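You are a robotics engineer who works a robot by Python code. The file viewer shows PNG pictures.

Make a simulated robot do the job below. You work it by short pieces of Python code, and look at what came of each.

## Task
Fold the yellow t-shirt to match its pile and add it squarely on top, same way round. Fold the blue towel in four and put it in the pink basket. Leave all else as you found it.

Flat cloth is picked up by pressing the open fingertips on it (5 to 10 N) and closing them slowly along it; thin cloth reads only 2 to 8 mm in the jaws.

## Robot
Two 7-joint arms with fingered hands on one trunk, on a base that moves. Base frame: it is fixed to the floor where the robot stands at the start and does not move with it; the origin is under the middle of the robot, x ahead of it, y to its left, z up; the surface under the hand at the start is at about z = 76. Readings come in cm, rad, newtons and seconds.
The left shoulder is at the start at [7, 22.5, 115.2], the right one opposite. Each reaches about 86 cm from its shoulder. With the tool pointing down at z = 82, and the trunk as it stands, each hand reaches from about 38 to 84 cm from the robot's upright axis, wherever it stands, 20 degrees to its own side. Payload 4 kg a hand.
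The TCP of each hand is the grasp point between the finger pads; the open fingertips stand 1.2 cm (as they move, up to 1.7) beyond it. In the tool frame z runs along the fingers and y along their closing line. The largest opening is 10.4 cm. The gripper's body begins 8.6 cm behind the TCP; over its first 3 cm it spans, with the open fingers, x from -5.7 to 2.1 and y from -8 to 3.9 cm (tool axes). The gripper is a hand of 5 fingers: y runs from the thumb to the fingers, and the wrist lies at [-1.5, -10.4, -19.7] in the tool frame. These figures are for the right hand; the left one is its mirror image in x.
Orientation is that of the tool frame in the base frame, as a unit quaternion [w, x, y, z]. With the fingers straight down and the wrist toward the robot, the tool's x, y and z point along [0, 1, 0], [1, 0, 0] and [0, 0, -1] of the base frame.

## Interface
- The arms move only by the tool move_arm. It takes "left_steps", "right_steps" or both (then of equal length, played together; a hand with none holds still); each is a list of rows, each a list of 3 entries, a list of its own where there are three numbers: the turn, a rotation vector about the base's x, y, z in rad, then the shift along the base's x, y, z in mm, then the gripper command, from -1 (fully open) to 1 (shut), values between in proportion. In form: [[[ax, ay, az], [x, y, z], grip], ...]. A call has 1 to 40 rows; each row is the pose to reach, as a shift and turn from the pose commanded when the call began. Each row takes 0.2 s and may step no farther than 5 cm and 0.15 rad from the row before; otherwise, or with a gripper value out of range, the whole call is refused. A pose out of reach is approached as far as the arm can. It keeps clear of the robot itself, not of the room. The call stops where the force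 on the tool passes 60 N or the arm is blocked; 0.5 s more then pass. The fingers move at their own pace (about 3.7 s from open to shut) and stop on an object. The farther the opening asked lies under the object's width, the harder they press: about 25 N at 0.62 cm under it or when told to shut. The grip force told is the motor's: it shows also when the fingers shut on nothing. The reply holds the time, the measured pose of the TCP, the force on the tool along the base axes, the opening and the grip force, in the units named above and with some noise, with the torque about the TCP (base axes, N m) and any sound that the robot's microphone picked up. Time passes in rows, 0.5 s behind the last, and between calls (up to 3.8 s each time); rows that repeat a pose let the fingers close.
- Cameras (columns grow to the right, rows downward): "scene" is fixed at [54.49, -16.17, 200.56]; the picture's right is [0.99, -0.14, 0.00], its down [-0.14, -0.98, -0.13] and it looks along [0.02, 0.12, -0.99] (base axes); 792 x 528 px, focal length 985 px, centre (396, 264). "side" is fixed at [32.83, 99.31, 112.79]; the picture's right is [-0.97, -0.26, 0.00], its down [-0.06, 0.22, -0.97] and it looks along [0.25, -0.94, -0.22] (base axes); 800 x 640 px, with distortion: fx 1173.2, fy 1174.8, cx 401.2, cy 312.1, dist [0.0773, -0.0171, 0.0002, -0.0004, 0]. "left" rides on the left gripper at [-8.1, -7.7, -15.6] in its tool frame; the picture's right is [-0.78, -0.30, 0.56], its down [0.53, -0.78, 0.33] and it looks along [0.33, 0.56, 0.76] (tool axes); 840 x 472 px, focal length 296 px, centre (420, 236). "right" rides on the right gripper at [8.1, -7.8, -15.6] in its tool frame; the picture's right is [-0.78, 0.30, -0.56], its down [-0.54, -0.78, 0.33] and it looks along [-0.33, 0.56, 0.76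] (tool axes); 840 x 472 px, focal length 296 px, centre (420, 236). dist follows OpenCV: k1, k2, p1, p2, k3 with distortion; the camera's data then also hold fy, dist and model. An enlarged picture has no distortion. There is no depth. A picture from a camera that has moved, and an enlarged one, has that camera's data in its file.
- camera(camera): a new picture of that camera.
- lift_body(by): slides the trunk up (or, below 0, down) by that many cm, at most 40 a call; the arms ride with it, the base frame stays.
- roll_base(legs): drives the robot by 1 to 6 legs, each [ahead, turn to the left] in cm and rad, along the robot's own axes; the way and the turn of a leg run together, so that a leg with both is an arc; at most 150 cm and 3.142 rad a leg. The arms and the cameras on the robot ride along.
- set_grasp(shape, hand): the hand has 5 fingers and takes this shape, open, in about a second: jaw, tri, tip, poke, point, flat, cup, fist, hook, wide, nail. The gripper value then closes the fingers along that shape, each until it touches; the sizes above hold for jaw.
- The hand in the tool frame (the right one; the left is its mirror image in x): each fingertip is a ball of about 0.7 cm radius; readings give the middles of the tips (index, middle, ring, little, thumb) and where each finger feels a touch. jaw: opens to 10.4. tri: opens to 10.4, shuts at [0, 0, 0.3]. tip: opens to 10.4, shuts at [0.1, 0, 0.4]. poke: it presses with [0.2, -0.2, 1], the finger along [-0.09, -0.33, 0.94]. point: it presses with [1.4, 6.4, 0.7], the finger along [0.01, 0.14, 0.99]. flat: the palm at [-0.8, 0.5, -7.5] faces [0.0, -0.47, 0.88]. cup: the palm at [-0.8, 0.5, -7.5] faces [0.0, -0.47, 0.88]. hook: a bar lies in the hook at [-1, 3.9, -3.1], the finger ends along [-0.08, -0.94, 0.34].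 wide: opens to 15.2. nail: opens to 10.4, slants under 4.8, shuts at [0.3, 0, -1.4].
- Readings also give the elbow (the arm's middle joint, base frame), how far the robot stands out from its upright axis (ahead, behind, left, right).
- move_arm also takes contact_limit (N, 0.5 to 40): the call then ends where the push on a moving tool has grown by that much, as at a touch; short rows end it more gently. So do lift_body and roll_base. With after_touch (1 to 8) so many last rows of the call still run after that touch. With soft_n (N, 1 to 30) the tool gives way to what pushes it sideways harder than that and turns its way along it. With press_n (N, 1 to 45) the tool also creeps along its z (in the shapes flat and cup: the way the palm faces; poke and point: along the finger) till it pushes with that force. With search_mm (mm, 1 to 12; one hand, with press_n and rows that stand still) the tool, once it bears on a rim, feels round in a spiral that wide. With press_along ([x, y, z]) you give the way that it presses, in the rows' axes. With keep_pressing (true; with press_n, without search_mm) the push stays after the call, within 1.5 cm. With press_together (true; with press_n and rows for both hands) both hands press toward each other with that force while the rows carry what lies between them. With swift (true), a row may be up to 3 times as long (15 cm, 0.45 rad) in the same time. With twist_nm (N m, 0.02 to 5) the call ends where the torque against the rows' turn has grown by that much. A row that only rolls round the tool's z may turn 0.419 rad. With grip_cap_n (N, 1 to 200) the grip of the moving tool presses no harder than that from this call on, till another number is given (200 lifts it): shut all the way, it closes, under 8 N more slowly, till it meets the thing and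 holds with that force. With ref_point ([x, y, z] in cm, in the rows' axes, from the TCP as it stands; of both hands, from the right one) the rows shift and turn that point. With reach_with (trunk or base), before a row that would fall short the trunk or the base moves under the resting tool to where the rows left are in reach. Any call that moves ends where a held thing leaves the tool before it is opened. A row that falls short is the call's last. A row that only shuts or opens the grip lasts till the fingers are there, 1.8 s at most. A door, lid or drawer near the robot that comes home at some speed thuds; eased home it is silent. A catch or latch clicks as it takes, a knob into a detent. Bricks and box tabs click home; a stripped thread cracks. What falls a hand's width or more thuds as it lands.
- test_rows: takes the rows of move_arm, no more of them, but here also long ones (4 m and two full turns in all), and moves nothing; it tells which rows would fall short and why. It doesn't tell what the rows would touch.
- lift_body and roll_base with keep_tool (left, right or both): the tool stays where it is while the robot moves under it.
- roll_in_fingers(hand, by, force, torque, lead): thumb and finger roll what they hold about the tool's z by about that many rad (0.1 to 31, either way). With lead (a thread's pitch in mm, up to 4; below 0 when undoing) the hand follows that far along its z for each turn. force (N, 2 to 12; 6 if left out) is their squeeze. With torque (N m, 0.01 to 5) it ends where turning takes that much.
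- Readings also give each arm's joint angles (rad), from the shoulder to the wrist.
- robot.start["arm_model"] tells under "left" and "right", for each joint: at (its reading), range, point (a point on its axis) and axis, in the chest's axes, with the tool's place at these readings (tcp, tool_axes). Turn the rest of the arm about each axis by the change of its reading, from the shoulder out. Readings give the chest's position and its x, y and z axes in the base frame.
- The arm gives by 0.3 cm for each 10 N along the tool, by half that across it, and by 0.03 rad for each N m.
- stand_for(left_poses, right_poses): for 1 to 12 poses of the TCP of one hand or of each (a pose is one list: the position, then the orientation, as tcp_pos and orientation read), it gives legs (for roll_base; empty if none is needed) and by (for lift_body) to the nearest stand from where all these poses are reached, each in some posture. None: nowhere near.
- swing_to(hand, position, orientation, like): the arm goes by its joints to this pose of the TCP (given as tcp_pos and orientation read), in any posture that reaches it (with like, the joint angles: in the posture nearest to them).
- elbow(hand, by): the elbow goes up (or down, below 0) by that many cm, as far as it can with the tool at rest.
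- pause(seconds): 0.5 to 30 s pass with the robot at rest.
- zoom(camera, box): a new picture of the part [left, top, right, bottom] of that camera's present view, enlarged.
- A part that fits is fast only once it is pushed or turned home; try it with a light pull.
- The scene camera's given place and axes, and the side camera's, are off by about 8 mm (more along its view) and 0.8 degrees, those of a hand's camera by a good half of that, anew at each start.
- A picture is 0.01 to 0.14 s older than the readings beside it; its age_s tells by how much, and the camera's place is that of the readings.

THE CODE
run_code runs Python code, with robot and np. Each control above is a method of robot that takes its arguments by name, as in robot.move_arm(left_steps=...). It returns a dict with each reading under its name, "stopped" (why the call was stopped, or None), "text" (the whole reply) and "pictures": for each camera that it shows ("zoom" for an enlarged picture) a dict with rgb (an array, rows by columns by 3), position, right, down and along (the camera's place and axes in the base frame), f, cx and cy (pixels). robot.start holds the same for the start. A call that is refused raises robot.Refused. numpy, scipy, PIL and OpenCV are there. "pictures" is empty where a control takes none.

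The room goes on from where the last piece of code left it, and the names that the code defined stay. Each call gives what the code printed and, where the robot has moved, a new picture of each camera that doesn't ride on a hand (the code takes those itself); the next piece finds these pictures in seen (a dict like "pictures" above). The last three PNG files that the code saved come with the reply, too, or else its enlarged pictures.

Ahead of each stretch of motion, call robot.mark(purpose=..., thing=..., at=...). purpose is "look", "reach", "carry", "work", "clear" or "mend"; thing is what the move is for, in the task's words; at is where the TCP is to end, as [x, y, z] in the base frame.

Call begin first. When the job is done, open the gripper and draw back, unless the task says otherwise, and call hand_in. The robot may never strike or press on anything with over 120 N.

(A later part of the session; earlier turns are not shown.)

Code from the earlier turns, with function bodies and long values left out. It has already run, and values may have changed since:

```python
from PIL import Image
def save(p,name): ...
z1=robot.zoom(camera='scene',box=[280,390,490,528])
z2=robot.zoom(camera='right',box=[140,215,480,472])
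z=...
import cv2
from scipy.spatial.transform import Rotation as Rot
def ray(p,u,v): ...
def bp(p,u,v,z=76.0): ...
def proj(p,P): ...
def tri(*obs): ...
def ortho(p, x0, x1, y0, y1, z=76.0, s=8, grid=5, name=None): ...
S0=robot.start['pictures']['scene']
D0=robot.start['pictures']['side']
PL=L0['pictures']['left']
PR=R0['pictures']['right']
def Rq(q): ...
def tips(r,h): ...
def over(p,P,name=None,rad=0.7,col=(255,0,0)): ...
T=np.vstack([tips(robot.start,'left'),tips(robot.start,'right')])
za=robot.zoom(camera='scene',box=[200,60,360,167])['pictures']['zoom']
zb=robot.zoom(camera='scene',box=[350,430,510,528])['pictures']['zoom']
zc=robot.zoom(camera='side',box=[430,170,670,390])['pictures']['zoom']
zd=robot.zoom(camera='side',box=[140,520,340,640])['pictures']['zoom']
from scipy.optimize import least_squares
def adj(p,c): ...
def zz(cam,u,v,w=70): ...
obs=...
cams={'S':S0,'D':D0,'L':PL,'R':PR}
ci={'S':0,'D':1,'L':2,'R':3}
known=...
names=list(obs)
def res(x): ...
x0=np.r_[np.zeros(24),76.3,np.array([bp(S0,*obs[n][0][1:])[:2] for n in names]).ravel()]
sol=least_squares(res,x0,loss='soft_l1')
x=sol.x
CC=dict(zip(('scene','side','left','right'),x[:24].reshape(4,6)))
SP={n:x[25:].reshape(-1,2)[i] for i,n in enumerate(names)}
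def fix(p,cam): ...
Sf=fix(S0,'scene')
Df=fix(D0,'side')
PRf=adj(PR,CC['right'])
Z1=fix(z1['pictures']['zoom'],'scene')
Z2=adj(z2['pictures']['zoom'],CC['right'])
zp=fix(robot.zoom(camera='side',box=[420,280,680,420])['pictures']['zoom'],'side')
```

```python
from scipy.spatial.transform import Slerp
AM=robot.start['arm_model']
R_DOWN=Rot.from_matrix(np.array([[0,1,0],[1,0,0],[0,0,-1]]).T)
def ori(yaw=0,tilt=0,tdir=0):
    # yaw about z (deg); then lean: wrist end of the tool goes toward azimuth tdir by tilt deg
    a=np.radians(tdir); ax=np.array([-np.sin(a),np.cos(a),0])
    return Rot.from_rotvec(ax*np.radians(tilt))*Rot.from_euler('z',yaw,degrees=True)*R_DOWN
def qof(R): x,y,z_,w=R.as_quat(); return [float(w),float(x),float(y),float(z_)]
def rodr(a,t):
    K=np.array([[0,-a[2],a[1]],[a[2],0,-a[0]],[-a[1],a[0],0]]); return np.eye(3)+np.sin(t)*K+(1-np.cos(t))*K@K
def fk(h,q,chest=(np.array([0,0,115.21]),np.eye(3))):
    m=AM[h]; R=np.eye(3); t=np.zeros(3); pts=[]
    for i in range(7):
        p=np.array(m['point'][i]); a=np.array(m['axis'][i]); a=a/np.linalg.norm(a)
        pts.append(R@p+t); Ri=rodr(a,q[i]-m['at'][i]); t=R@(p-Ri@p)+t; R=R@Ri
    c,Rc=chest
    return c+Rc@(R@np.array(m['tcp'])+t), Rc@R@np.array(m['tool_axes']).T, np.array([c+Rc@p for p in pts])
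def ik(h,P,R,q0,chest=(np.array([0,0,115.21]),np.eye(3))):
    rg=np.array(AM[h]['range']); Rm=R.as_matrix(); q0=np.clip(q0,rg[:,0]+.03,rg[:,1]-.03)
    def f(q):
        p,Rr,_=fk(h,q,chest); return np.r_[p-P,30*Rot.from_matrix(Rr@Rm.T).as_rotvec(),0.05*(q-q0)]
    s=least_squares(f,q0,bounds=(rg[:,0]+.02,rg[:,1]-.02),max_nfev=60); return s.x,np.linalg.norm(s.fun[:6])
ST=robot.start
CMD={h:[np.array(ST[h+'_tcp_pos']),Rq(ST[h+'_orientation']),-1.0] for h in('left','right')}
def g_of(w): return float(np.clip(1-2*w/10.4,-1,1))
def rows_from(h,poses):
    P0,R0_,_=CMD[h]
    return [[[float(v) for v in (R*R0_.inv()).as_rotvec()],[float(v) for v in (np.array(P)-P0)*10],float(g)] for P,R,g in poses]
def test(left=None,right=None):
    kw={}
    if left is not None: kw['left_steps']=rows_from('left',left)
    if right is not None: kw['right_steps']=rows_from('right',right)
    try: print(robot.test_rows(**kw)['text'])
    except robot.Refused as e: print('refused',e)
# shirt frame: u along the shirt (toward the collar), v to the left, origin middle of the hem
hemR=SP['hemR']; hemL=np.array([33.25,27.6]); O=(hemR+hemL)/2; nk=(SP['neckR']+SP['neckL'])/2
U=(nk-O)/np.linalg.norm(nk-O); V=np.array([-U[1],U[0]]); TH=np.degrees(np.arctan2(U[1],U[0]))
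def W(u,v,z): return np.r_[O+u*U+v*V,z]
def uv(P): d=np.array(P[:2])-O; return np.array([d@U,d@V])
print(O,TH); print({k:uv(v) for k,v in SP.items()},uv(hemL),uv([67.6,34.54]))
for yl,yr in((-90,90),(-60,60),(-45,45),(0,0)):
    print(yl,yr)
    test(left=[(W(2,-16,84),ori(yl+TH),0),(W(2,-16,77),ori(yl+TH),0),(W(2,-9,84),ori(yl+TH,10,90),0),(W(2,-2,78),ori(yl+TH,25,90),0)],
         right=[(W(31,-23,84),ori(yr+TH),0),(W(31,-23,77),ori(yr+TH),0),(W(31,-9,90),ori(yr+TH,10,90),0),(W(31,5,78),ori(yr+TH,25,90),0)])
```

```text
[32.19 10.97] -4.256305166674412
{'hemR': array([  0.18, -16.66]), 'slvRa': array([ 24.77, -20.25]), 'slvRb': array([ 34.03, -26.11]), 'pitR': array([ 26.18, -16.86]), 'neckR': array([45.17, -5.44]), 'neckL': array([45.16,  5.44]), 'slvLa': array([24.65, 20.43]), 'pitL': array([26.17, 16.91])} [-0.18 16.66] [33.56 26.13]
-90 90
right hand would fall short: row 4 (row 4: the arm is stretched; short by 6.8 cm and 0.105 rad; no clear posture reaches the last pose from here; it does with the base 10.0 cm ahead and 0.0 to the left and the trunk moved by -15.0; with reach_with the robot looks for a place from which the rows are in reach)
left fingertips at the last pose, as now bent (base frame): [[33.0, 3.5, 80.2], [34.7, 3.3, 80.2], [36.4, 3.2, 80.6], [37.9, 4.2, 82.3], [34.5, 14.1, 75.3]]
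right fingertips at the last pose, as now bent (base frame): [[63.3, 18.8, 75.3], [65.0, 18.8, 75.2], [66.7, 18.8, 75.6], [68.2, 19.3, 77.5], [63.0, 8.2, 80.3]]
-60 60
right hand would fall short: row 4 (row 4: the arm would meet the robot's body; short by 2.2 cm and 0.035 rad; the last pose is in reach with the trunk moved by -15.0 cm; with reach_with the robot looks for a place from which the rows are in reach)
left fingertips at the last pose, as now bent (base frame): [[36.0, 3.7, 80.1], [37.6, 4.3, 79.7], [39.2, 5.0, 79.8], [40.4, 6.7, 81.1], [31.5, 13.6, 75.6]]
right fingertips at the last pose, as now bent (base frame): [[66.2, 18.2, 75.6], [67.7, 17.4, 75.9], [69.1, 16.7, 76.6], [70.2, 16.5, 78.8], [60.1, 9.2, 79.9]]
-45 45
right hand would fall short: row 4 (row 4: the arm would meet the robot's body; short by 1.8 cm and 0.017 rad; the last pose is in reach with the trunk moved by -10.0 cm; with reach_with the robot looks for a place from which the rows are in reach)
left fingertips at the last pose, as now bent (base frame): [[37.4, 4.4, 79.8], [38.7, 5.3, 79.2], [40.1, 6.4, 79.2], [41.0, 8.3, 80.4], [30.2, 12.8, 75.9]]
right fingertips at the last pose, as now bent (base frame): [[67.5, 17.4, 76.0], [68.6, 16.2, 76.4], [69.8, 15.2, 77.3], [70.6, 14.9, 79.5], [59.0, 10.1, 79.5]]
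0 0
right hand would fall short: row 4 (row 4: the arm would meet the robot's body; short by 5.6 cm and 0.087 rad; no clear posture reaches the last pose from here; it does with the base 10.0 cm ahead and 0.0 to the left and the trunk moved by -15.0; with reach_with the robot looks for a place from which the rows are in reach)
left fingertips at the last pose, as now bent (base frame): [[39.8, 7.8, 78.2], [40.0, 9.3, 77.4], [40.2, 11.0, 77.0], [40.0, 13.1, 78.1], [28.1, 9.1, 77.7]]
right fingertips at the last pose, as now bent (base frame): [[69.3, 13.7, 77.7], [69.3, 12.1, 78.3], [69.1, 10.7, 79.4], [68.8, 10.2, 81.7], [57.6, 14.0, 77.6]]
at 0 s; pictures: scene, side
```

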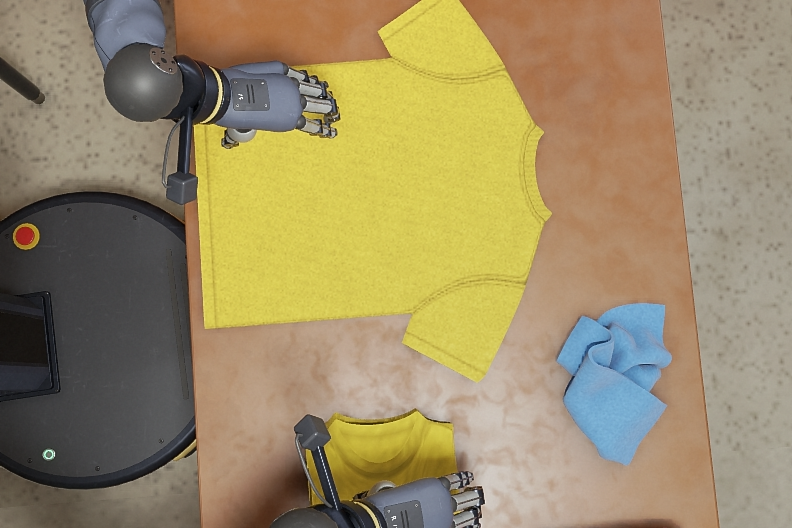

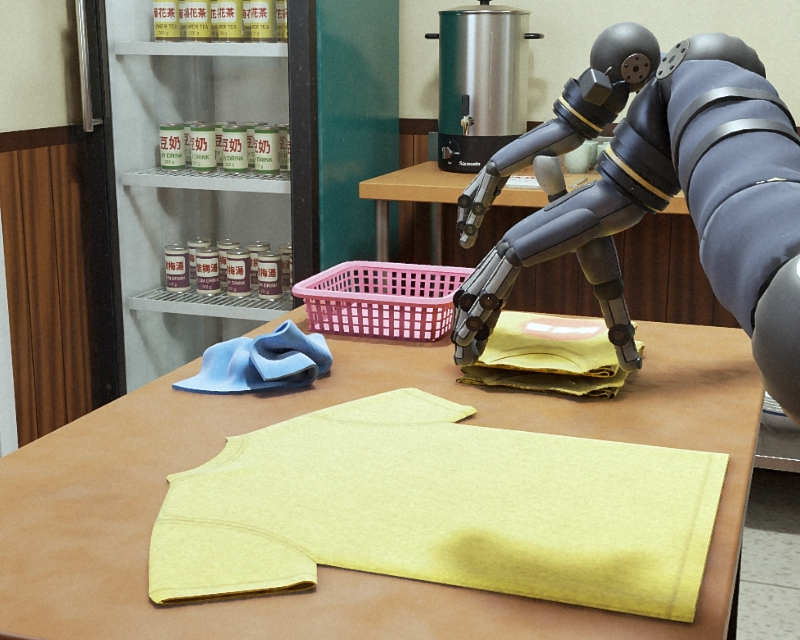

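```python
def pose(P,R): return [float(v) for v in P]+qof(R)
KA={'left':[(W(2,-14.5,77.3),ori(-90+TH)),(W(2,-5,78),ori(-90+TH,25,90)),(W(34,23,77.3),ori(-90+TH)),(W(34,-4.5,78),ori(-90+TH,20,-90)),(W(42,6.5,78),ori(-35+TH)),(W(3,6.5,79),ori(-35+TH,15,180))],
    'right':[(W(34,-23,77.3),ori(90+TH)),(W(34,4.5,78),ori(85+TH,15,90)),(W(2,14.5,77.3),ori(90+TH)),(W(2,5,78),ori(90+TH,25,-90)),(W(42,-6.5,78),ori(35+TH)),(W(3,-6.5,79),ori(35+TH,15,180))]}
r=robot.stand_for(left_poses=[pose(*k) for k in KA['left']],right_poses=[pose(*k) for k in KA['right']]); print(r if not isinstance(r,dict) else r.get('text',r))
def chest_at(x,y,hd,z): return (np.array([x,y,z]),Rot.from_euler('z',hd,degrees=True).as_matrix())
def wristd(h,P,R,ch):
    w=P+R.apply([(-1.5 if h=='right' else 1.5),-10.4,-19.7]); s=ch[0]+ch[1]@np.array([7,22.5 if h=='left' else -22.5,0]); return np.linalg.norm(w-s)
for hd in(0,10,15,20):
  for zc_ in(115,107):
    ch=chest_at(0,0,hd,zc_); print(hd,zc_,{h:np.round([wristd(h,*k,ch) for k in KA[h]],0) for h in KA})
```

```text
legs: [[0.0, 0.321], [23.72, 0.0], [0.0, -0.321]]
by: 10.0
0 115 {'left': array([37., 37., 68., 65., 63., 25.]), 'right': array([61., 68., 51., 42., 63., 31.])}
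0 107 {'left': array([34., 33., 67., 63., 61., 20.]), 'right': array([59., 67., 48., 38., 62., 27.])}
10 115 {'left': array([41., 41., 72., 69., 67., 28.]), 'right': array([57., 64., 47., 39., 59., 29.])}
10 107 {'left': array([38., 37., 70., 67., 65., 23.]), 'right': array([55., 63., 45., 35., 58., 24.])}
15 115 {'left': array([42., 42., 74., 71., 69., 30.]), 'right': array([56., 62., 46., 37., 58., 28.])}
15 107 {'left': array([40., 38., 72., 69., 67., 25.]), 'right': array([54., 61., 43., 33., 56., 23.])}
20 115 {'left': array([44., 44., 76., 73., 71., 31.]), 'right': array([54., 60., 44., 36., 56., 26.])}
20 107 {'left': array([41., 40., 74., 71., 69., 27.]), 'right': array([52., 59., 41., 31., 54., 21.])}
at 0 s; pictures: scene, side
```

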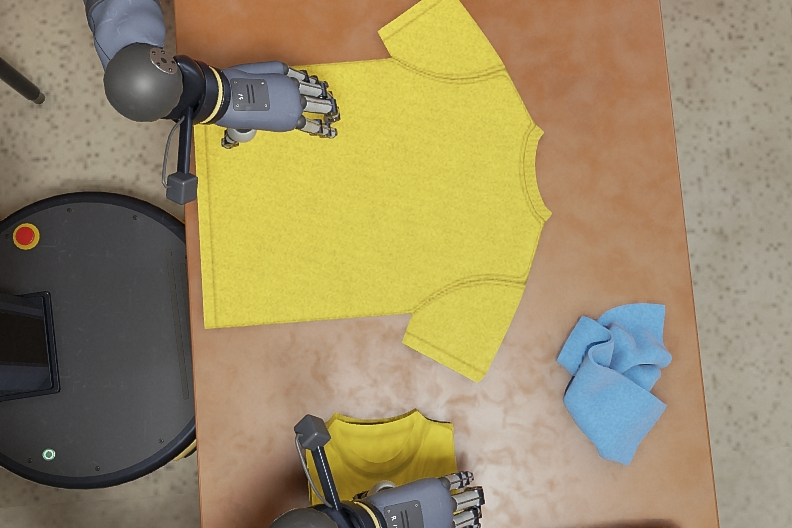

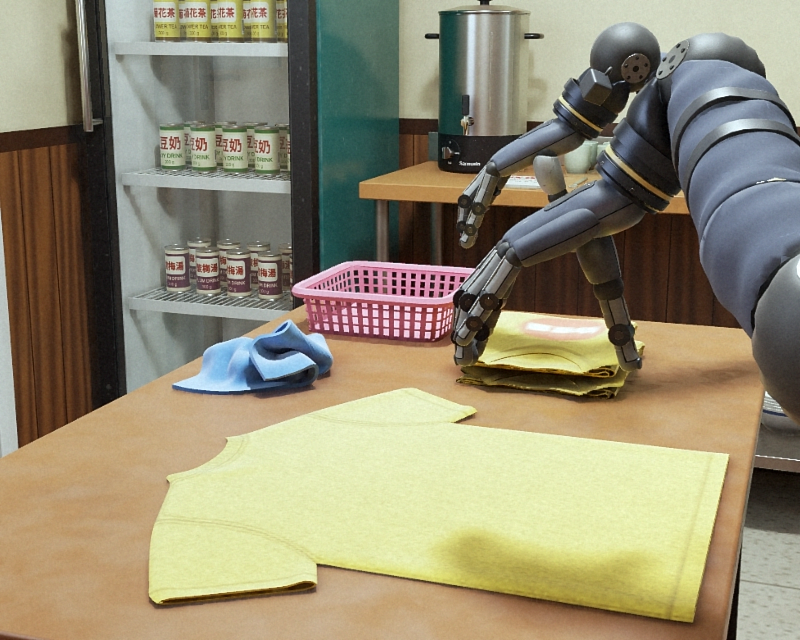

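```python
save(robot.zoom(camera='side',box=[600,380,800,640])['pictures']['zoom'],'a.png')
save(robot.zoom(camera='scene',box=[0,170,330,528])['pictures']['zoom'],'b.png')
for zb_ in (20,25,30,35): print(zb_,bp(Sf,92,192,zb_),bp(Sf,75,489,zb_),bp(Sf,58,385,zb_),bp(Sf,52,295,zb_))
print(bp(Sf,175,0,76),bp(Sf,202,527,76),bp(Sf,661,0,76),bp(Sf,719,527,76))
```

```text
20 [ 2.91 27.63 20.  ] [ -6.19 -25.9   20.  ] [-7.22 -6.98 20.  ] [-6.54  9.56 20.  ]
25 [ 4.33 26.41 25.  ] [ -4.51 -25.63  25.  ] [-5.51 -7.24 25.  ] [-4.85  8.84 25.  ]
30 [ 5.76 25.19 30.  ] [ -2.83 -25.37  30.  ] [-3.81 -7.5  30.  ] [-3.17  8.12 30.  ]
35 [ 7.18 23.97 35.  ] [ -1.16 -25.11  35.  ] [-2.1  -7.76 35.  ] [-1.48  7.4  35.  ]
[32.57 37.93 76.  ] [ 27.6  -29.84  76.  ] [95.81 28.29 76.  ] [ 90.58 -39.3   76.  ]
at 0 s; pictures: a.png, b.png
```

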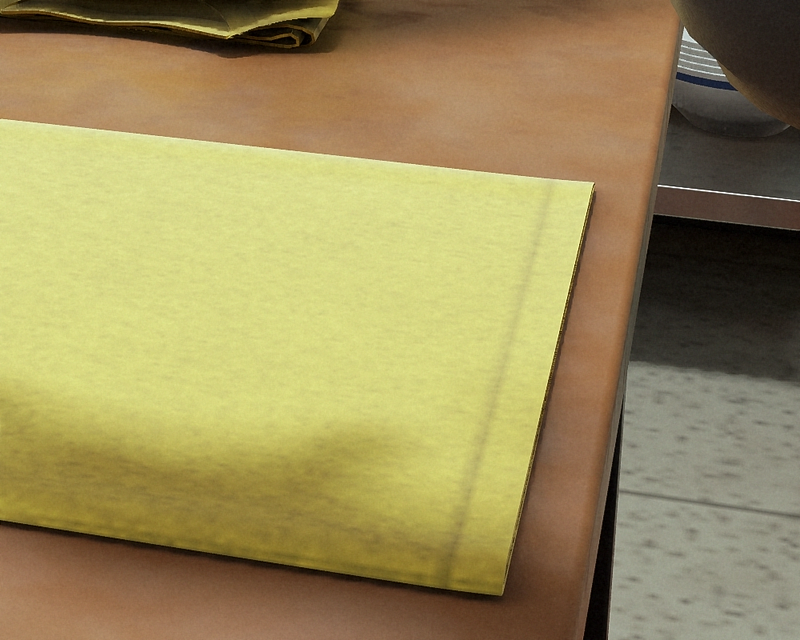

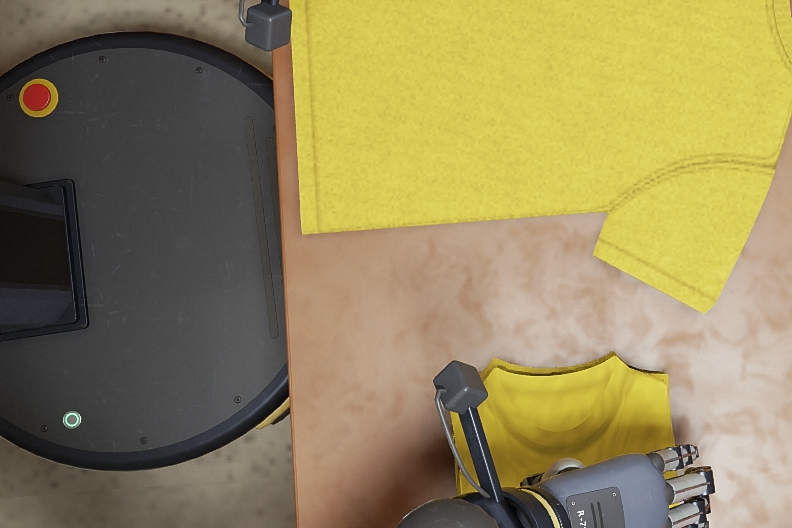

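```python
KA={'left':[(W(2,-14.5,77.3),ori(-90+TH)),(W(2,-5,78),ori(-90+TH,25,90)),(W(34,23,77.3),ori(-75+TH)),(W(34,-4.5,78),ori(-85+TH,15,-90)),(W(42,6.5,78),ori(-35+TH)),(W(3,6.5,79),ori(-45+TH,0,180))],
    'right':[(W(34,-23,77.3),ori(80+TH)),(W(34,4.5,78),ori(85+TH,15,90)),(W(2,14.5,77.3),ori(90+TH)),(W(2,5,78),ori(90+TH,25,-90)),(W(42,-6.5,78),ori(35+TH)),(W(3,-6.5,79),ori(45+TH,0,180))]}
for (bx,by,hd,zc_) in((10,0.7,8,115),(12,1,10,115),(12,1,10,110)):
    ch=chest_at(bx,by,hd,zc_); print('stand',bx,by,hd,zc_)
    for h in KA:
        q=np.array(AM[h]['at'])
        for k in KA[h]:
            q,e=ik(h,*k,np.array(AM[h]['at']),ch); print(h,round(wristd(h,*k,ch)),q,round(e,2),fk(h,q,ch)[2][3].round(0))
```

```text
stand 10 0.7 8 115
left 33 [ 0.79  0.38 -1.55  2.19  0.85 -1.1  -0.07] 0.0 [34. 37. 93.]
left 32 [ 0.22  0.83 -0.94  2.21  1.49 -0.84 -1.06] 0.0 [17. 48. 92.]
left 59 [ 0.97  0.52 -0.85  0.91  1.57 -1.39 -1.39] 0.0 [36. 42. 99.]
left 57 [ 1.02  0.04 -1.06  1.04  1.15 -1.4  -0.88] 0.0 [42. 27. 99.]
left 56 [ 0.95  0.29 -0.97  1.12  1.01 -0.99 -0.23] 0.0 [39. 35. 97.]
left 23 [ 0.75  1.17 -1.52  2.49  0.52 -0.82  0.51] 1.06 [ 20.  55. 104.]
right 47 [ 0.44  0.66 -0.4   1.62  1.24 -1.34 -0.83] 0.0 [ 36. -38.  92.]
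right 56 [ 0.88 -0.01 -0.83  1.12  0.77 -1.42 -0.53] 0.0 [ 46. -15.  95.]
right 43 [ 0.49 -0.06 -1.26  1.81  0.44 -1.34  0.08] 0.0 [ 35. -14.  86.]
right 34 [ 0.22  0.44 -1.13  2.16  0.56 -0.76 -0.15] 0.0 [ 29. -32.  85.]
right 51 [ 0.69  0.28 -0.68  1.43  0.48 -1.2   0.23] 0.0 [ 43. -25.  91.]
right 25 [ 0.1   0.4  -1.2   2.48 -0.17 -1.63  0.65] 0.0 [ 25. -31.  84.]
stand 12 1 10 115
left 32 [ 0.79  0.34 -1.6   2.21  0.81 -1.11 -0.03] 0.0 [35. 37. 93.]
left 32 [ 0.22  0.82 -0.99  2.24  1.45 -0.83 -1.04] 0.0 [17. 48. 92.]
left 58 [ 0.94  0.53 -0.86  1.    1.57 -1.38 -1.34] 0.0 [36. 44. 99.]
left 56 [ 1.    0.03 -1.09  1.11  1.14 -1.41 -0.84] 0.0 [43. 28. 98.]
left 55 [ 0.94  0.28 -1.01  1.19  0.99 -1.   -0.18] 0.0 [40. 37. 97.]
left 22 [ 1.05  1.12 -1.88  2.49  0.41 -0.76  0.67] 1.84 [ 23.  55. 106.]
right 45 [ 0.32  0.72 -0.32  1.73  1.25 -1.33 -0.8 ] 0.0 [ 36. -39.  92.]
right 54 [ 0.83  0.07 -0.83  1.28  0.77 -1.46 -0.46] 0.0 [ 48. -16.  94.]
right 41 [ 0.46 -0.04 -1.29  1.87  0.39 -1.36  0.13] 0.0 [ 37. -14.  86.]
right 32 [ 0.16  0.47 -1.15  2.22  0.45 -0.75 -0.08] 0.0 [ 31. -32.  85.]
right 48 [ 0.63  0.35 -0.67  1.56  0.47 -1.24  0.29] 0.0 [ 44. -27.  90.]
right 24 [ 0.25  0.45 -1.41  2.49 -0.2  -1.69  0.88] 0.68 [ 33. -31.  85.]
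stand 12 1 10 110
left 30 [ 0.83  0.31 -1.5   2.3   0.89 -1.24  0.03] 0.0 [37. 36. 89.]
left 28 [ 0.33  0.86 -1.01  2.36  1.44 -0.84 -0.86] 0.0 [19. 49. 89.]
left 57 [ 0.99  0.56 -0.83  1.1   1.57 -1.45 -1.25] 0.0 [36. 45. 95.]
left 55 [ 1.09  0.05 -1.1   1.18  1.22 -1.47 -0.77] 0.0 [44. 29. 95.]
left 54 [ 1.    0.3  -0.97  1.27  1.   -1.1  -0.13] 0.0 [41. 37. 94.]
left 19 [ 0.04  0.82 -0.5   2.49  0.89 -1.3  -0.06] 4.68 [14. 48. 87.]
right 43 [ 0.39  0.75 -0.29  1.81  1.28 -1.42 -0.71] 0.0 [ 37. -40.  88.]
right 53 [ 0.92  0.09 -0.85  1.34  0.85 -1.53 -0.38] 0.0 [ 50. -17.  91.]
right 39 [ 0.54 -0.08 -1.26  1.95  0.45 -1.49  0.2 ] 0.0 [ 39. -12.  82.]
right 29 [ 0.21  0.44 -1.12  2.34  0.45 -0.92 -0.01] 0.0 [ 32. -31.  80.]
right 47 [ 0.69  0.36 -0.65  1.64  0.51 -1.36  0.31] 0.0 [ 46. -27.  87.]
right 20 [ 1.09  0.22 -1.89  2.49  0.35 -1.83  1.66] 3.54 [ 52. -20.  94.]
at 0 s; pictures: none, as the robot has not moved
```

```python
from scipy.interpolate import PchipInterpolator, CubicSpline
LAST=ST
def sync(r,hands=('left','right')):
    global LAST; LAST=r
    for h in hands: CMD[h][0]=np.array(r[h+'_tcp_pos'],float); CMD[h][1]=Rq(r[h+'_orientation'])
def show(r,tipsT=False):
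    print('t',r['clock'],'stopped',r['stopped'],'base',r['robot x, y, heading'],'chest z',r['chest position'][2])
    for h in('left','right'):
        print(' ',h,np.array(r[h+'_tcp_pos']),'uv',uv(r[h+'_tcp_pos']),'F',r[h+'_wrist_force'],'w',r[h+'_width'],'gf',r[h+'_grasp_force'],'elbow',r[h+'_elbow'])
        if tipsT: print('    tips',r[h+'_fingertips'])
    ex=[l for l in r['text'].split('\n') if not any(l.startswith(k) for k in('clock','left_','right_','trunk','robot x','stands','chest'))]
    if ex: print('  ',ex)
def path(h,wps,n,ease=True,ts=None,start=None):
    pts=[tuple(CMD[h]) if start is None else start]+list(wps)
    P=np.array([p[0] for p in pts],float); Rs=Rot.concatenate([p[1] for p in pts]); G=np.array([p[2] for p in pts],float)
    if ts is None:
        d=np.linalg.norm(np.diff(P,axis=0),axis=1)+15*(Rs[1:]*Rs[:-1].inv()).magnitude()+1e-3; ts=np.r_[0,np.cumsum(d)]/d.sum()
    else: ts=np.r_[0,ts]
    s=np.arange(1,n+1)/n
    if ease: s=0.45*s+0.55*(s*s*(3-2*s))
    s=np.clip(s,0,1); ts[-1]=1
    Pi=PchipInterpolator(ts,P)(s); Ri=Slerp(ts,Rs)(s); Gi=np.interp(s,ts,G)
    return [(Pi[i],Ri[i],float(Gi[i])) for i in range(n)]
def steps(h,poses):
    P=np.array([CMD[h][0]]+[p[0] for p in poses]); Rs=Rot.concatenate([CMD[h][1]]+[p[1] for p in poses])
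    return round(float(np.linalg.norm(np.diff(P,axis=0),axis=1).max()),2),round(float((Rs[1:]*Rs[:-1].inv()).magnitude().max()),3)
def move(left=None,right=None,tipsT=False,**kw):
    a={}
    if left is not None: a['left_steps']=rows_from('left',left)
    if right is not None: a['right_steps']=rows_from('right',right)
    r=robot.move_arm(**a,**kw); global LAST; LAST=r
    for h,ps in(('left',left),('right',right)):
        if ps is None: continue
        CMD[h]=[np.array(ps[-1][0],float),ps[-1][1],ps[-1][2]]
        if r['stopped'] or 'press_n' in kw or np.linalg.norm(np.array(r[h+'_tcp_pos'])-CMD[h][0])>0.8:
            CMD[h][0]=np.array(r[h+'_tcp_pos'],float)-np.array(r[h+'_wrist_force'])*np.array([0.015,0.015,0.03])
            if r['stopped']: CMD[h][1]=Rq(r[h+'_orientation'])
    show(r,tipsT); return r
def setg(ps,g): return [(p[0],p[1],g) for p in ps]
robot.mark(purpose='reach',thing='yellow t-shirt',at=[float(v) for v in W(33.5,-22.7,80)])
r=robot.roll_base(legs=[[9,0.14]]); sync(r); show(r)
G3=g_of(3.3)
gL=(W(1.9,-13.9,79.6),ori(-90+TH),G3); gR=(W(33.5,-22.7,79.6),ori(85+TH),G3)
pl=setg(path('left',[(W(4,-11.5,84),ori(-80+TH),G3),gL],16),G3); pr=setg(path('right',[(W(33.5,-23,83),ori(75+TH),G3),gR],16),G3)
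print(steps('left',pl),steps('right',pr)); test(pl,pr)
```

```text
t 1.7 stopped None base [9.19, 0.72, 0.144] chest z 115.21
  left [51.41 20.87 89.81] uv [18.43 11.3 ] F [-0.1, -0.7, -0.4] w 10.37 gf 0.1 elbow [29.2, 47.9, 99.49]
  right [ 66.69 -19.39  91.24] uv [ 36.66 -27.72] F [0.7, 0.7, -0.5] w 10.37 gf 0.0 elbow [36.7, -39.9, 94.9]
(2.5, 0.148) (1.07, 0.107)
every row is in reach
left fingertips at the last pose, as now bent (base frame): [[32.1, -8.7, 79.3], [33.7, -9.0, 79.2], [35.4, -9.2, 79.6], [37.0, -9.0, 81.5], [33.5, 2.9, 79.4]]
right fingertips at the last pose, as now bent (base frame): [[64.3, -8.3, 79.3], [66.0, -8.5, 79.2], [67.7, -8.8, 79.6], [69.1, -9.2, 81.5], [63.0, -19.9, 79.4]]
at 2 s; pictures: scene, side
```

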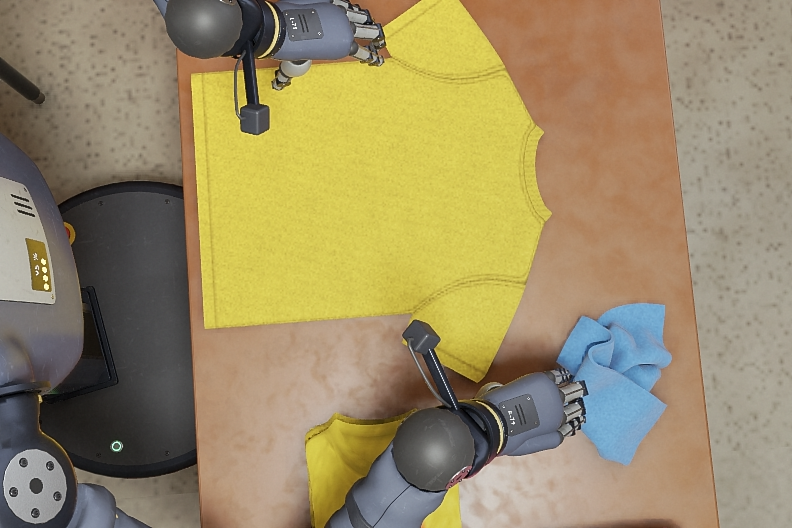

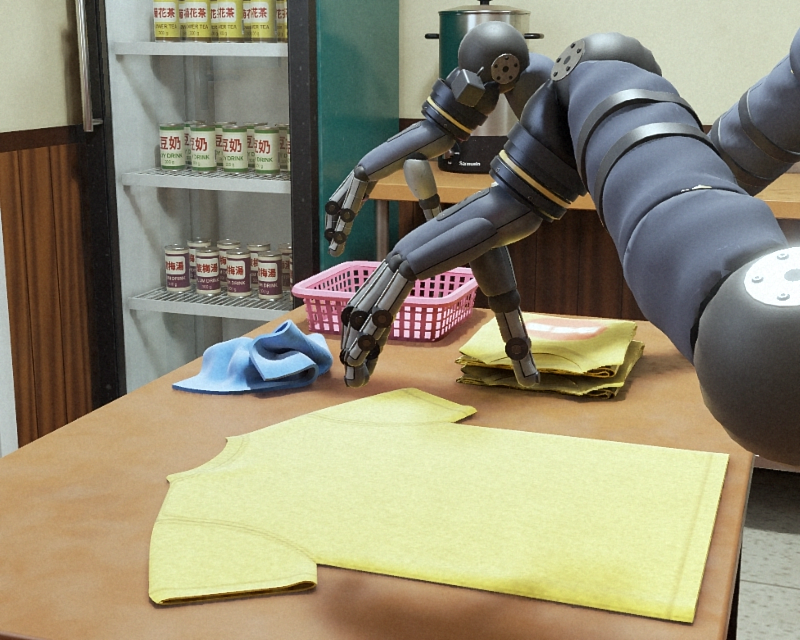

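```python
def cam(c):
    p=robot.camera(camera=c)['pictures'][c]
    return fix(p,c)
PR1=cam('right'); PL1=cam('left'); S1=fix(seen['scene'],'scene'); D1=fix(seen['side'],'side')
ZP1=fix(robot.zoom(camera='side',box=[440,290,660,410])['pictures']['zoom'],'side')
pl=setg(path('left',[(W(4,-11.5,84),ori(-80+TH),G3),gL],18),G3); pr=setg(path('right',[(W(33.5,-23,83),ori(75+TH),G3),gR],18),G3)
r=move(pl,pr,tipsT=True)
PL2=cam('left'); PR2=cam('right')
Image.fromarray(np.vstack([over(PL2,tips(r,'left')),over(PR2,tips(r,'right'))])).save('a.png')
Image.fromarray(np.vstack([PL1['rgb'],PR1['rgb']]).astype(np.uint8)).save('b.png')
print(bp(PL2,420,236))
Image.fromarray(np.hstack([ortho(PL2,25,45,-15,5,z=76.3,s=25),ortho(PR2,55,75,-25,-5,z=76.3,s=25)])).save('c.png')
```

```text
t 5.7 stopped None base [9.19, 0.72, 0.144] chest z 115.2
  left [33.06 -3.06 79.56] uv [  1.91 -13.93] F [1.0, -0.6, -0.9] w 3.31 gf 0.1 elbow [34.5, 37.9, 94.6]
    tips [[-0.57, 2.38, 0.43], [1.11, 2.34, 0.39], [2.65, 2.41, 0.04], [4.2, 2.56, -1.16], [0.01, -2.38, 0.37]]
  right [ 63.97 -14.14  79.55] uv [ 33.56 -22.68] F [1.1, 0.7, 1.0] w 3.28 gf 0.0 elbow [36.7, -39.0, 94.0]
    tips [[0.6, 2.4, 0.4], [-1.09, 2.35, 0.48], [-2.72, 2.39, -0.03], [-4.39, 2.6, -1.24], [0.06, -2.48, 0.3]]
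   ["left joints allow a turn about the tool's z of: [2.967, -0.873]", "right joints allow a turn about the tool's z of: [2.618, -2.443]"]
[32.84 -9.31 76.  ]
at 6 s; pictures: scene, side, a.png, b.png, c.png
```

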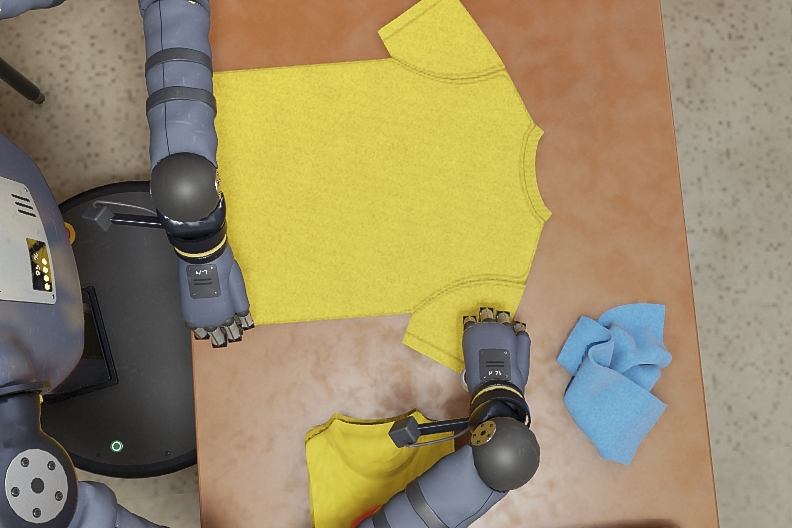

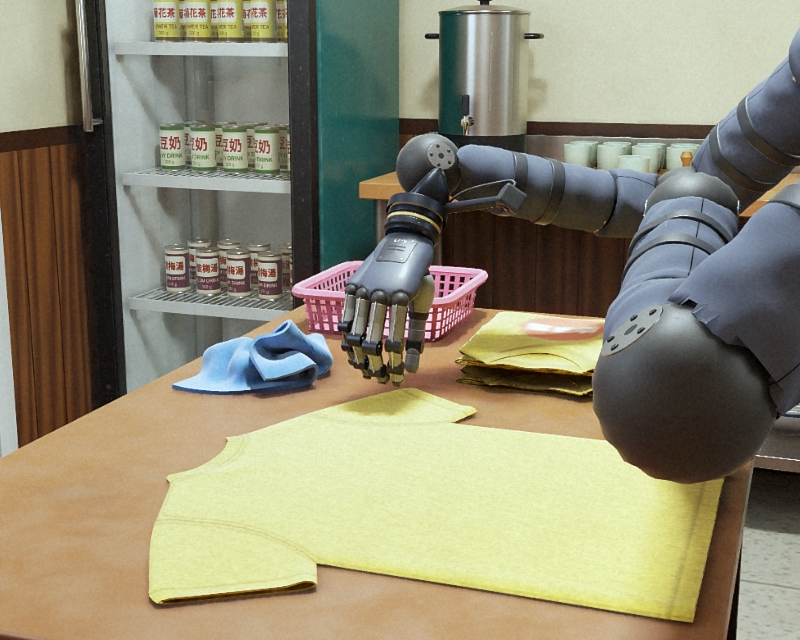

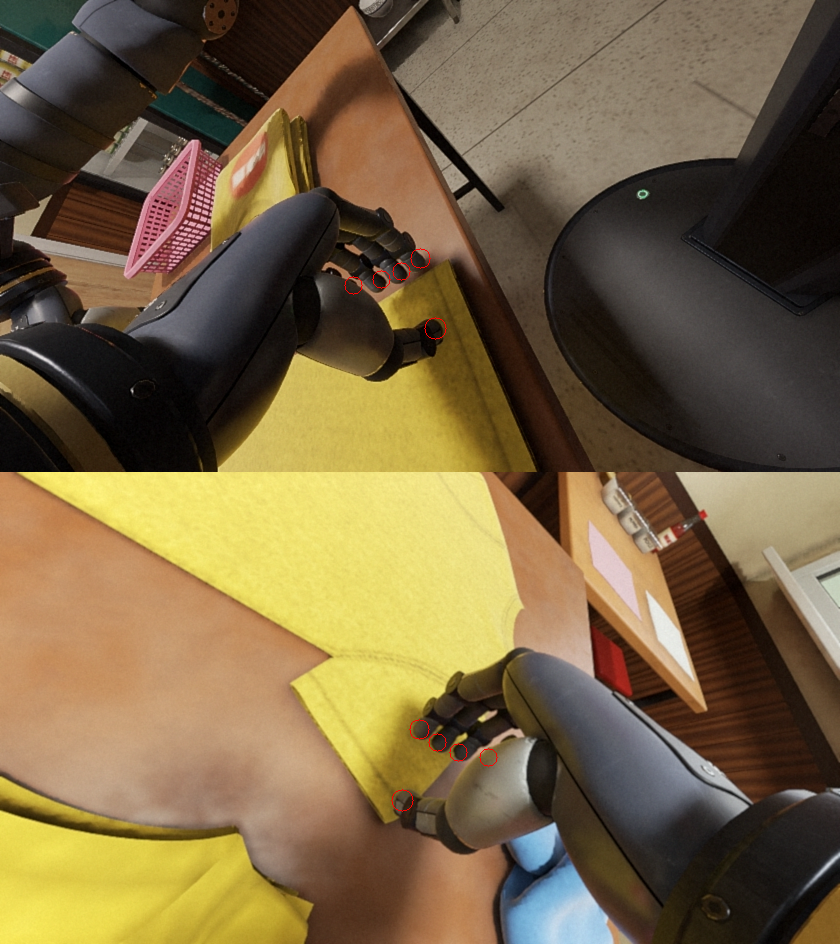

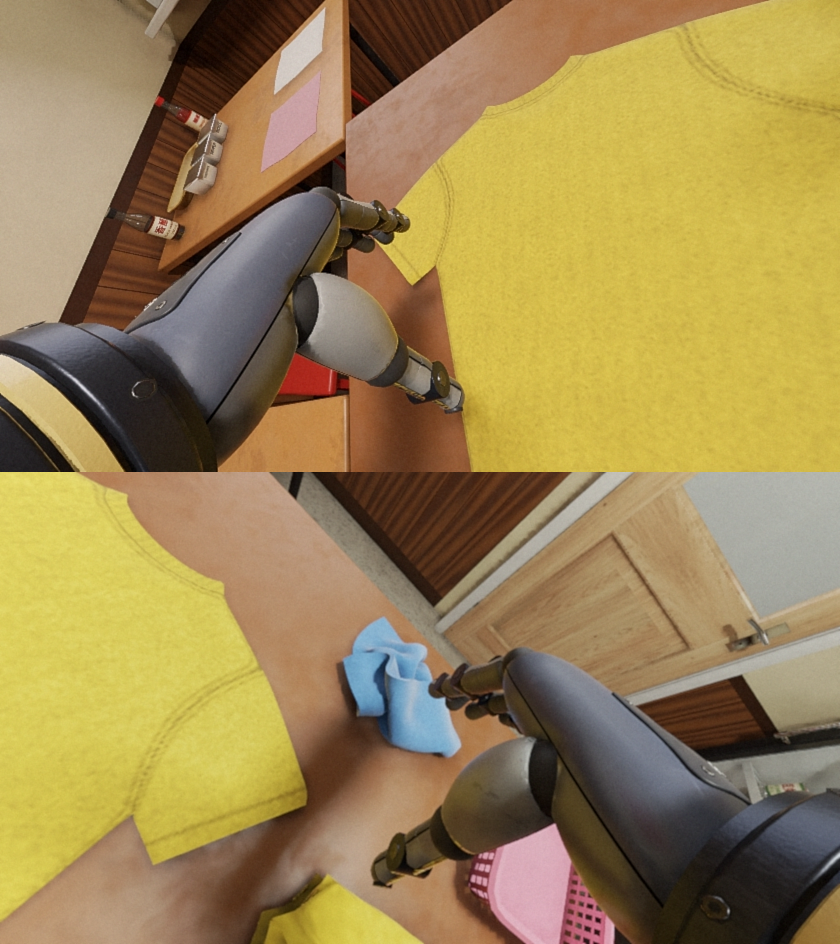

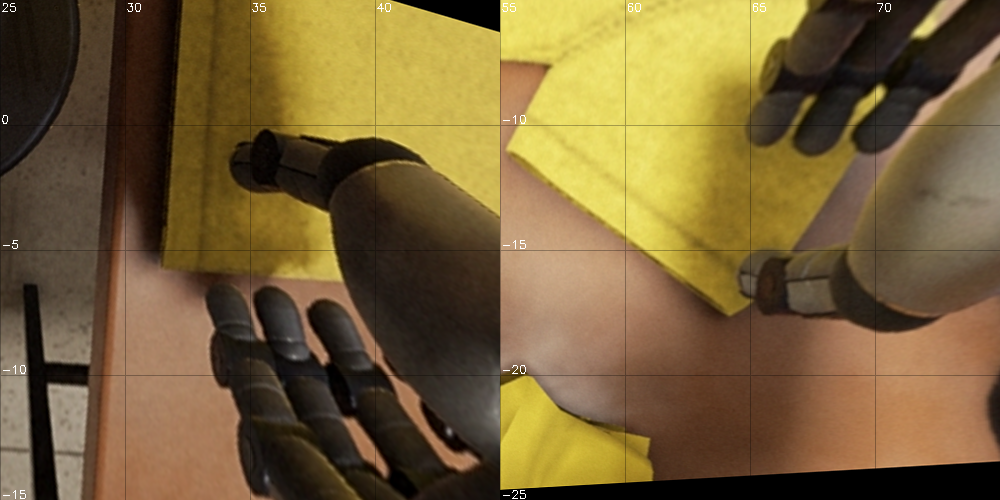

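```python
pl=[(W(2.0,-14.0,z_),gL[1],G3) for z_ in (79.1,78.7,78.5,78.5,78.5,78.5,78.5)]
pr=[(W(33.5,-22.8,z_),gR[1],G3) for z_ in (79.1,78.7,78.5,78.5,78.5,78.5,78.5)]
r=move(pl,pr,tipsT=True,press_n=7)
print(r['text'])
def handviews(name='a.png',box=(280,170,600,410)):
    a=robot.zoom(camera='left',box=list(box))['pictures']['zoom']; b=robot.zoom(camera='right',box=[840-box[2],box[1],840-box[0],box[3]])['pictures']['zoom']
    Image.fromarray(np.vstack([a['rgb'],b['rgb']]).astype(np.uint8)).save(name); return a,b
handviews();
```

```text
t 7.6 stopped None base [9.19, 0.72, 0.144] chest z 115.2
  left [33.22 -3.13 77.29] uv [  2.07 -13.99] F [0.5, 1.1, 7.0] w 3.43 gf 0.1 elbow [33.8, 38.0, 93.9]
    tips [[-0.65, 2.29, 0.38], [1.11, 2.34, 0.39], [2.65, 2.41, 0.04], [4.2, 2.56, -1.16], [0.01, -2.38, 0.37]]
  right [ 63.96 -14.18  77.83] uv [ 33.55 -22.73] F [0.8, 1.0, 2.0] w 3.28 gf 0.0 elbow [36.3, -38.8, 93.5]
    tips [[0.6, 2.4, 0.4], [-1.09, 2.35, 0.48], [-2.72, 2.39, -0.03], [-4.39, 2.6, -1.24], [0.06, -2.48, 0.3]]
   ["left joints allow a turn about the tool's z of: [2.793, -0.873]", "right joints allow a turn about the tool's z of: [2.618, -2.443]"]
clock: 7.6
left_tcp_pos: [33.22, -3.13, 77.29]
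left_orientation: [-0.002, 0.999, -0.038, 0.002]
left_wrist_force: [0.5, 1.1, 7.0]
left_mean force: [0.49, 0.73, 5.56]
left_wrist_torque: [-0.03, 0.06, 0.07]
left_width: 3.43
left_grasp_force: 0.1
left_shape: jaw
left_fingertips: [[-0.65, 2.29, 0.38], [1.11, 2.34, 0.39], [2.65, 2.41, 0.04], [4.2, 2.56, -1.16], [0.01, -2.38, 0.37]]
left_joint angles: [0.817, 0.398, -1.553, 2.168, 0.89, -1.075, -0.096]
left_elbow: [33.8, 38.0, 93.9]
right_tcp_pos: [63.96, -14.18, 77.83]
right_orientation: [0.002, 0.081, 0.997, -0.001]
right_wrist_force: [0.8, 1.0, 2.0]
right_mean force: [0.72, 0.84, 1.55]
right_wrist_torque: [-0.2, 0.0, 0.28]
right_width: 3.28
right_grasp_force: 0.0
right_shape: jaw
right_fingertips: [[0.6, 2.4, 0.4], [-1.09, 2.35, 0.48], [-2.72, 2.39, -0.03], [-4.39, 2.6, -1.24], [0.06, -2.48, 0.3]]
right_joint angles: [0.52, 0.693, -0.496, 1.571, 1.323, -1.333, -0.904]
right_elbow: [36.3, -38.8, 93.5]
left joints allow a turn about the tool's z of: [2.793, -0.873]
right joints allow a turn about the tool's z of: [2.618, -2.443]
trunk travel left (down, up): [-64.7, 29.3]
robot x, y, heading: [9.19, 0.72, 0.144]
stands out: [59.0, 27.0, 39.0, 51.0]
chest position: [9.02, 0.63, 115.2]
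chest axes: [[0.9899, 0.1416, 0.0001], [-0.1416, 0.9899, 0.0], [-0.0001, 0.0, 1.0]]
at 8 s; pictures: scene, side, a.png
```

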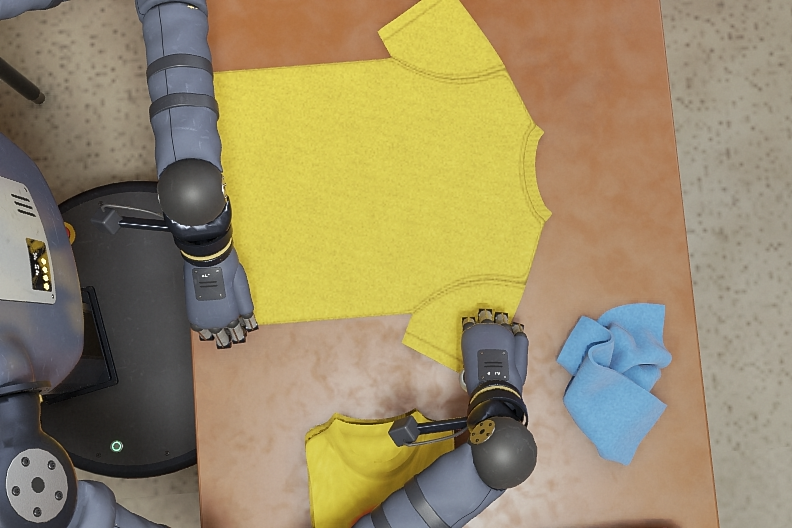

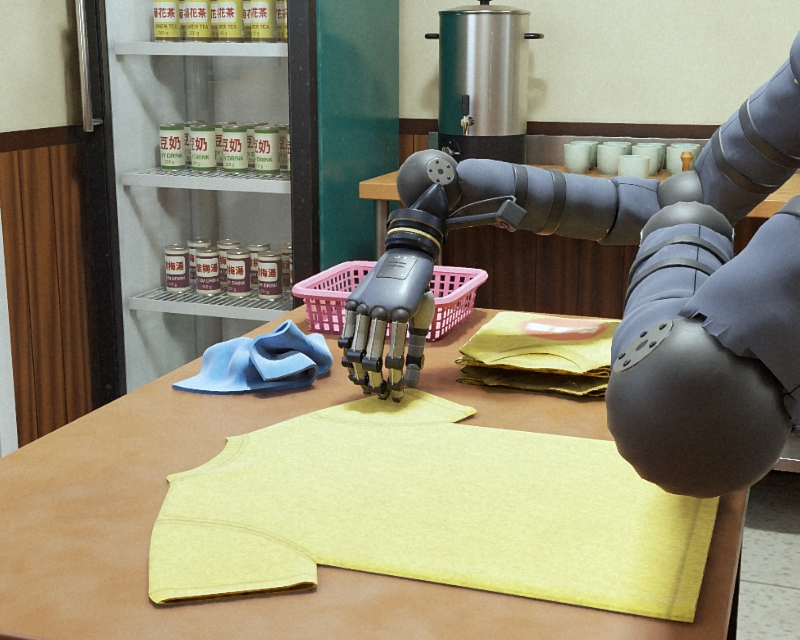

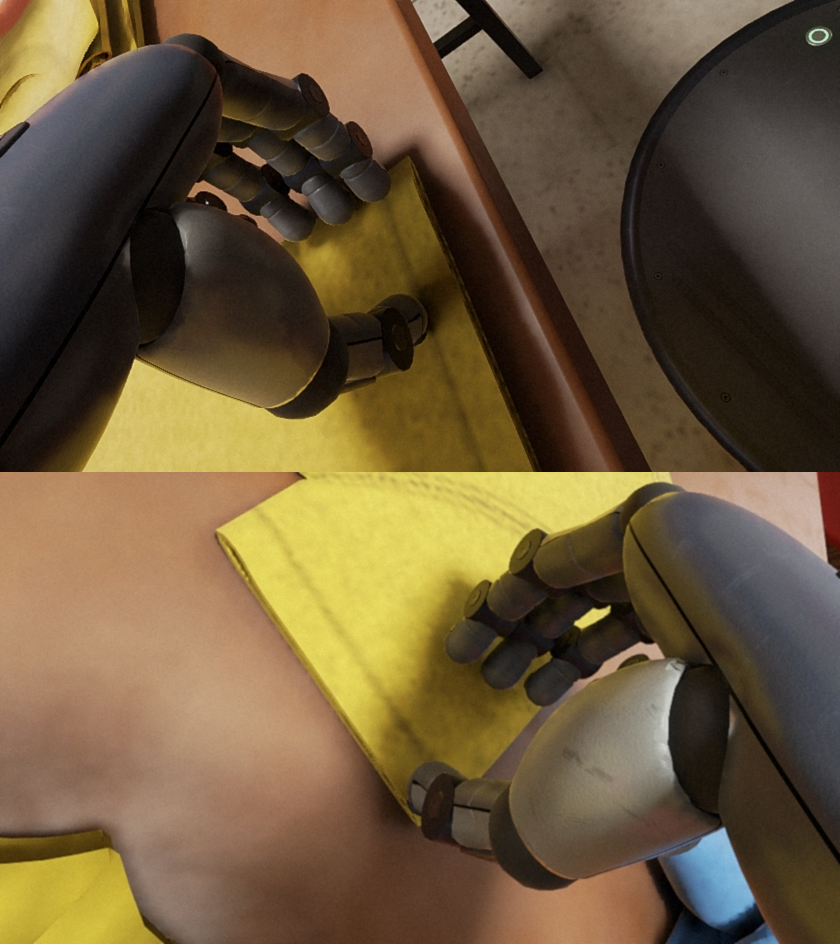

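```python
def pinch(dirs,w0,dz={},nstill=3,nclose=8,nend=3,press=7,shift=None,**kw):
    out={}
    for h,d in dirs.items():
        P0,R,_=CMD[h]; P0=P0+np.array([0,0,dz.get(h,0)]); d=np.r_[d,0] if len(d)==2 else np.array(d)
        w=w0[h] if isinstance(w0,dict) else w0
        sh=(w-0.5)/2 if shift is None else shift
        ps=[(P0,R,g_of(w))]*nstill
        for i in range(1,nclose+1):
            wi=w*(1-i/nclose); ps.append((P0+d*sh*min(1,(w-wi)/(w-0.5)),R,g_of(wi)))
        ps+=[ps[-1]]*nend; out[h]=ps
    return move(out.get('left'),out.get('right'),tipsT=True,press_n=press,**kw)
r=pinch({'left':V,'right':V},3.3,dz={'right':-0.5})
handviews();
```

```text
t 10.9 stopped None base [9.19, 0.72, 0.146] chest z 115.2
  left [33.29 -1.76 77.28] uv [  2.04 -12.62] F [0.4, -0.6, 6.5] w 0.51 gf 24.6 elbow [33.2, 39.5, 94.3]
    tips [[-0.88, 1.06, 0.38], [1.13, 0.51, 0.23], [2.73, 0.48, 0.09], [4.29, 0.73, -1.26], [-0.28, -0.22, 0.05]]
  right [ 64.11 -12.82  77.33] uv [ 33.6  -21.36] F [1.8, 0.4, 7.0] w 0.66 gf 25.2 elbow [36.6, -37.9, 93.1]
    tips [[0.6, 1.38, 0.37], [-1.0, 0.81, 0.29], [-2.7, 0.66, -0.04], [-4.3, 0.77, -1.23], [0.19, -0.14, -0.06]]
   ["left joints allow a turn about the tool's z of: [3.142, -0.873]", "right joints allow a turn about the tool's z of: [2.793, -2.443]"]
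at 11 s; pictures: scene, side, a.png
```

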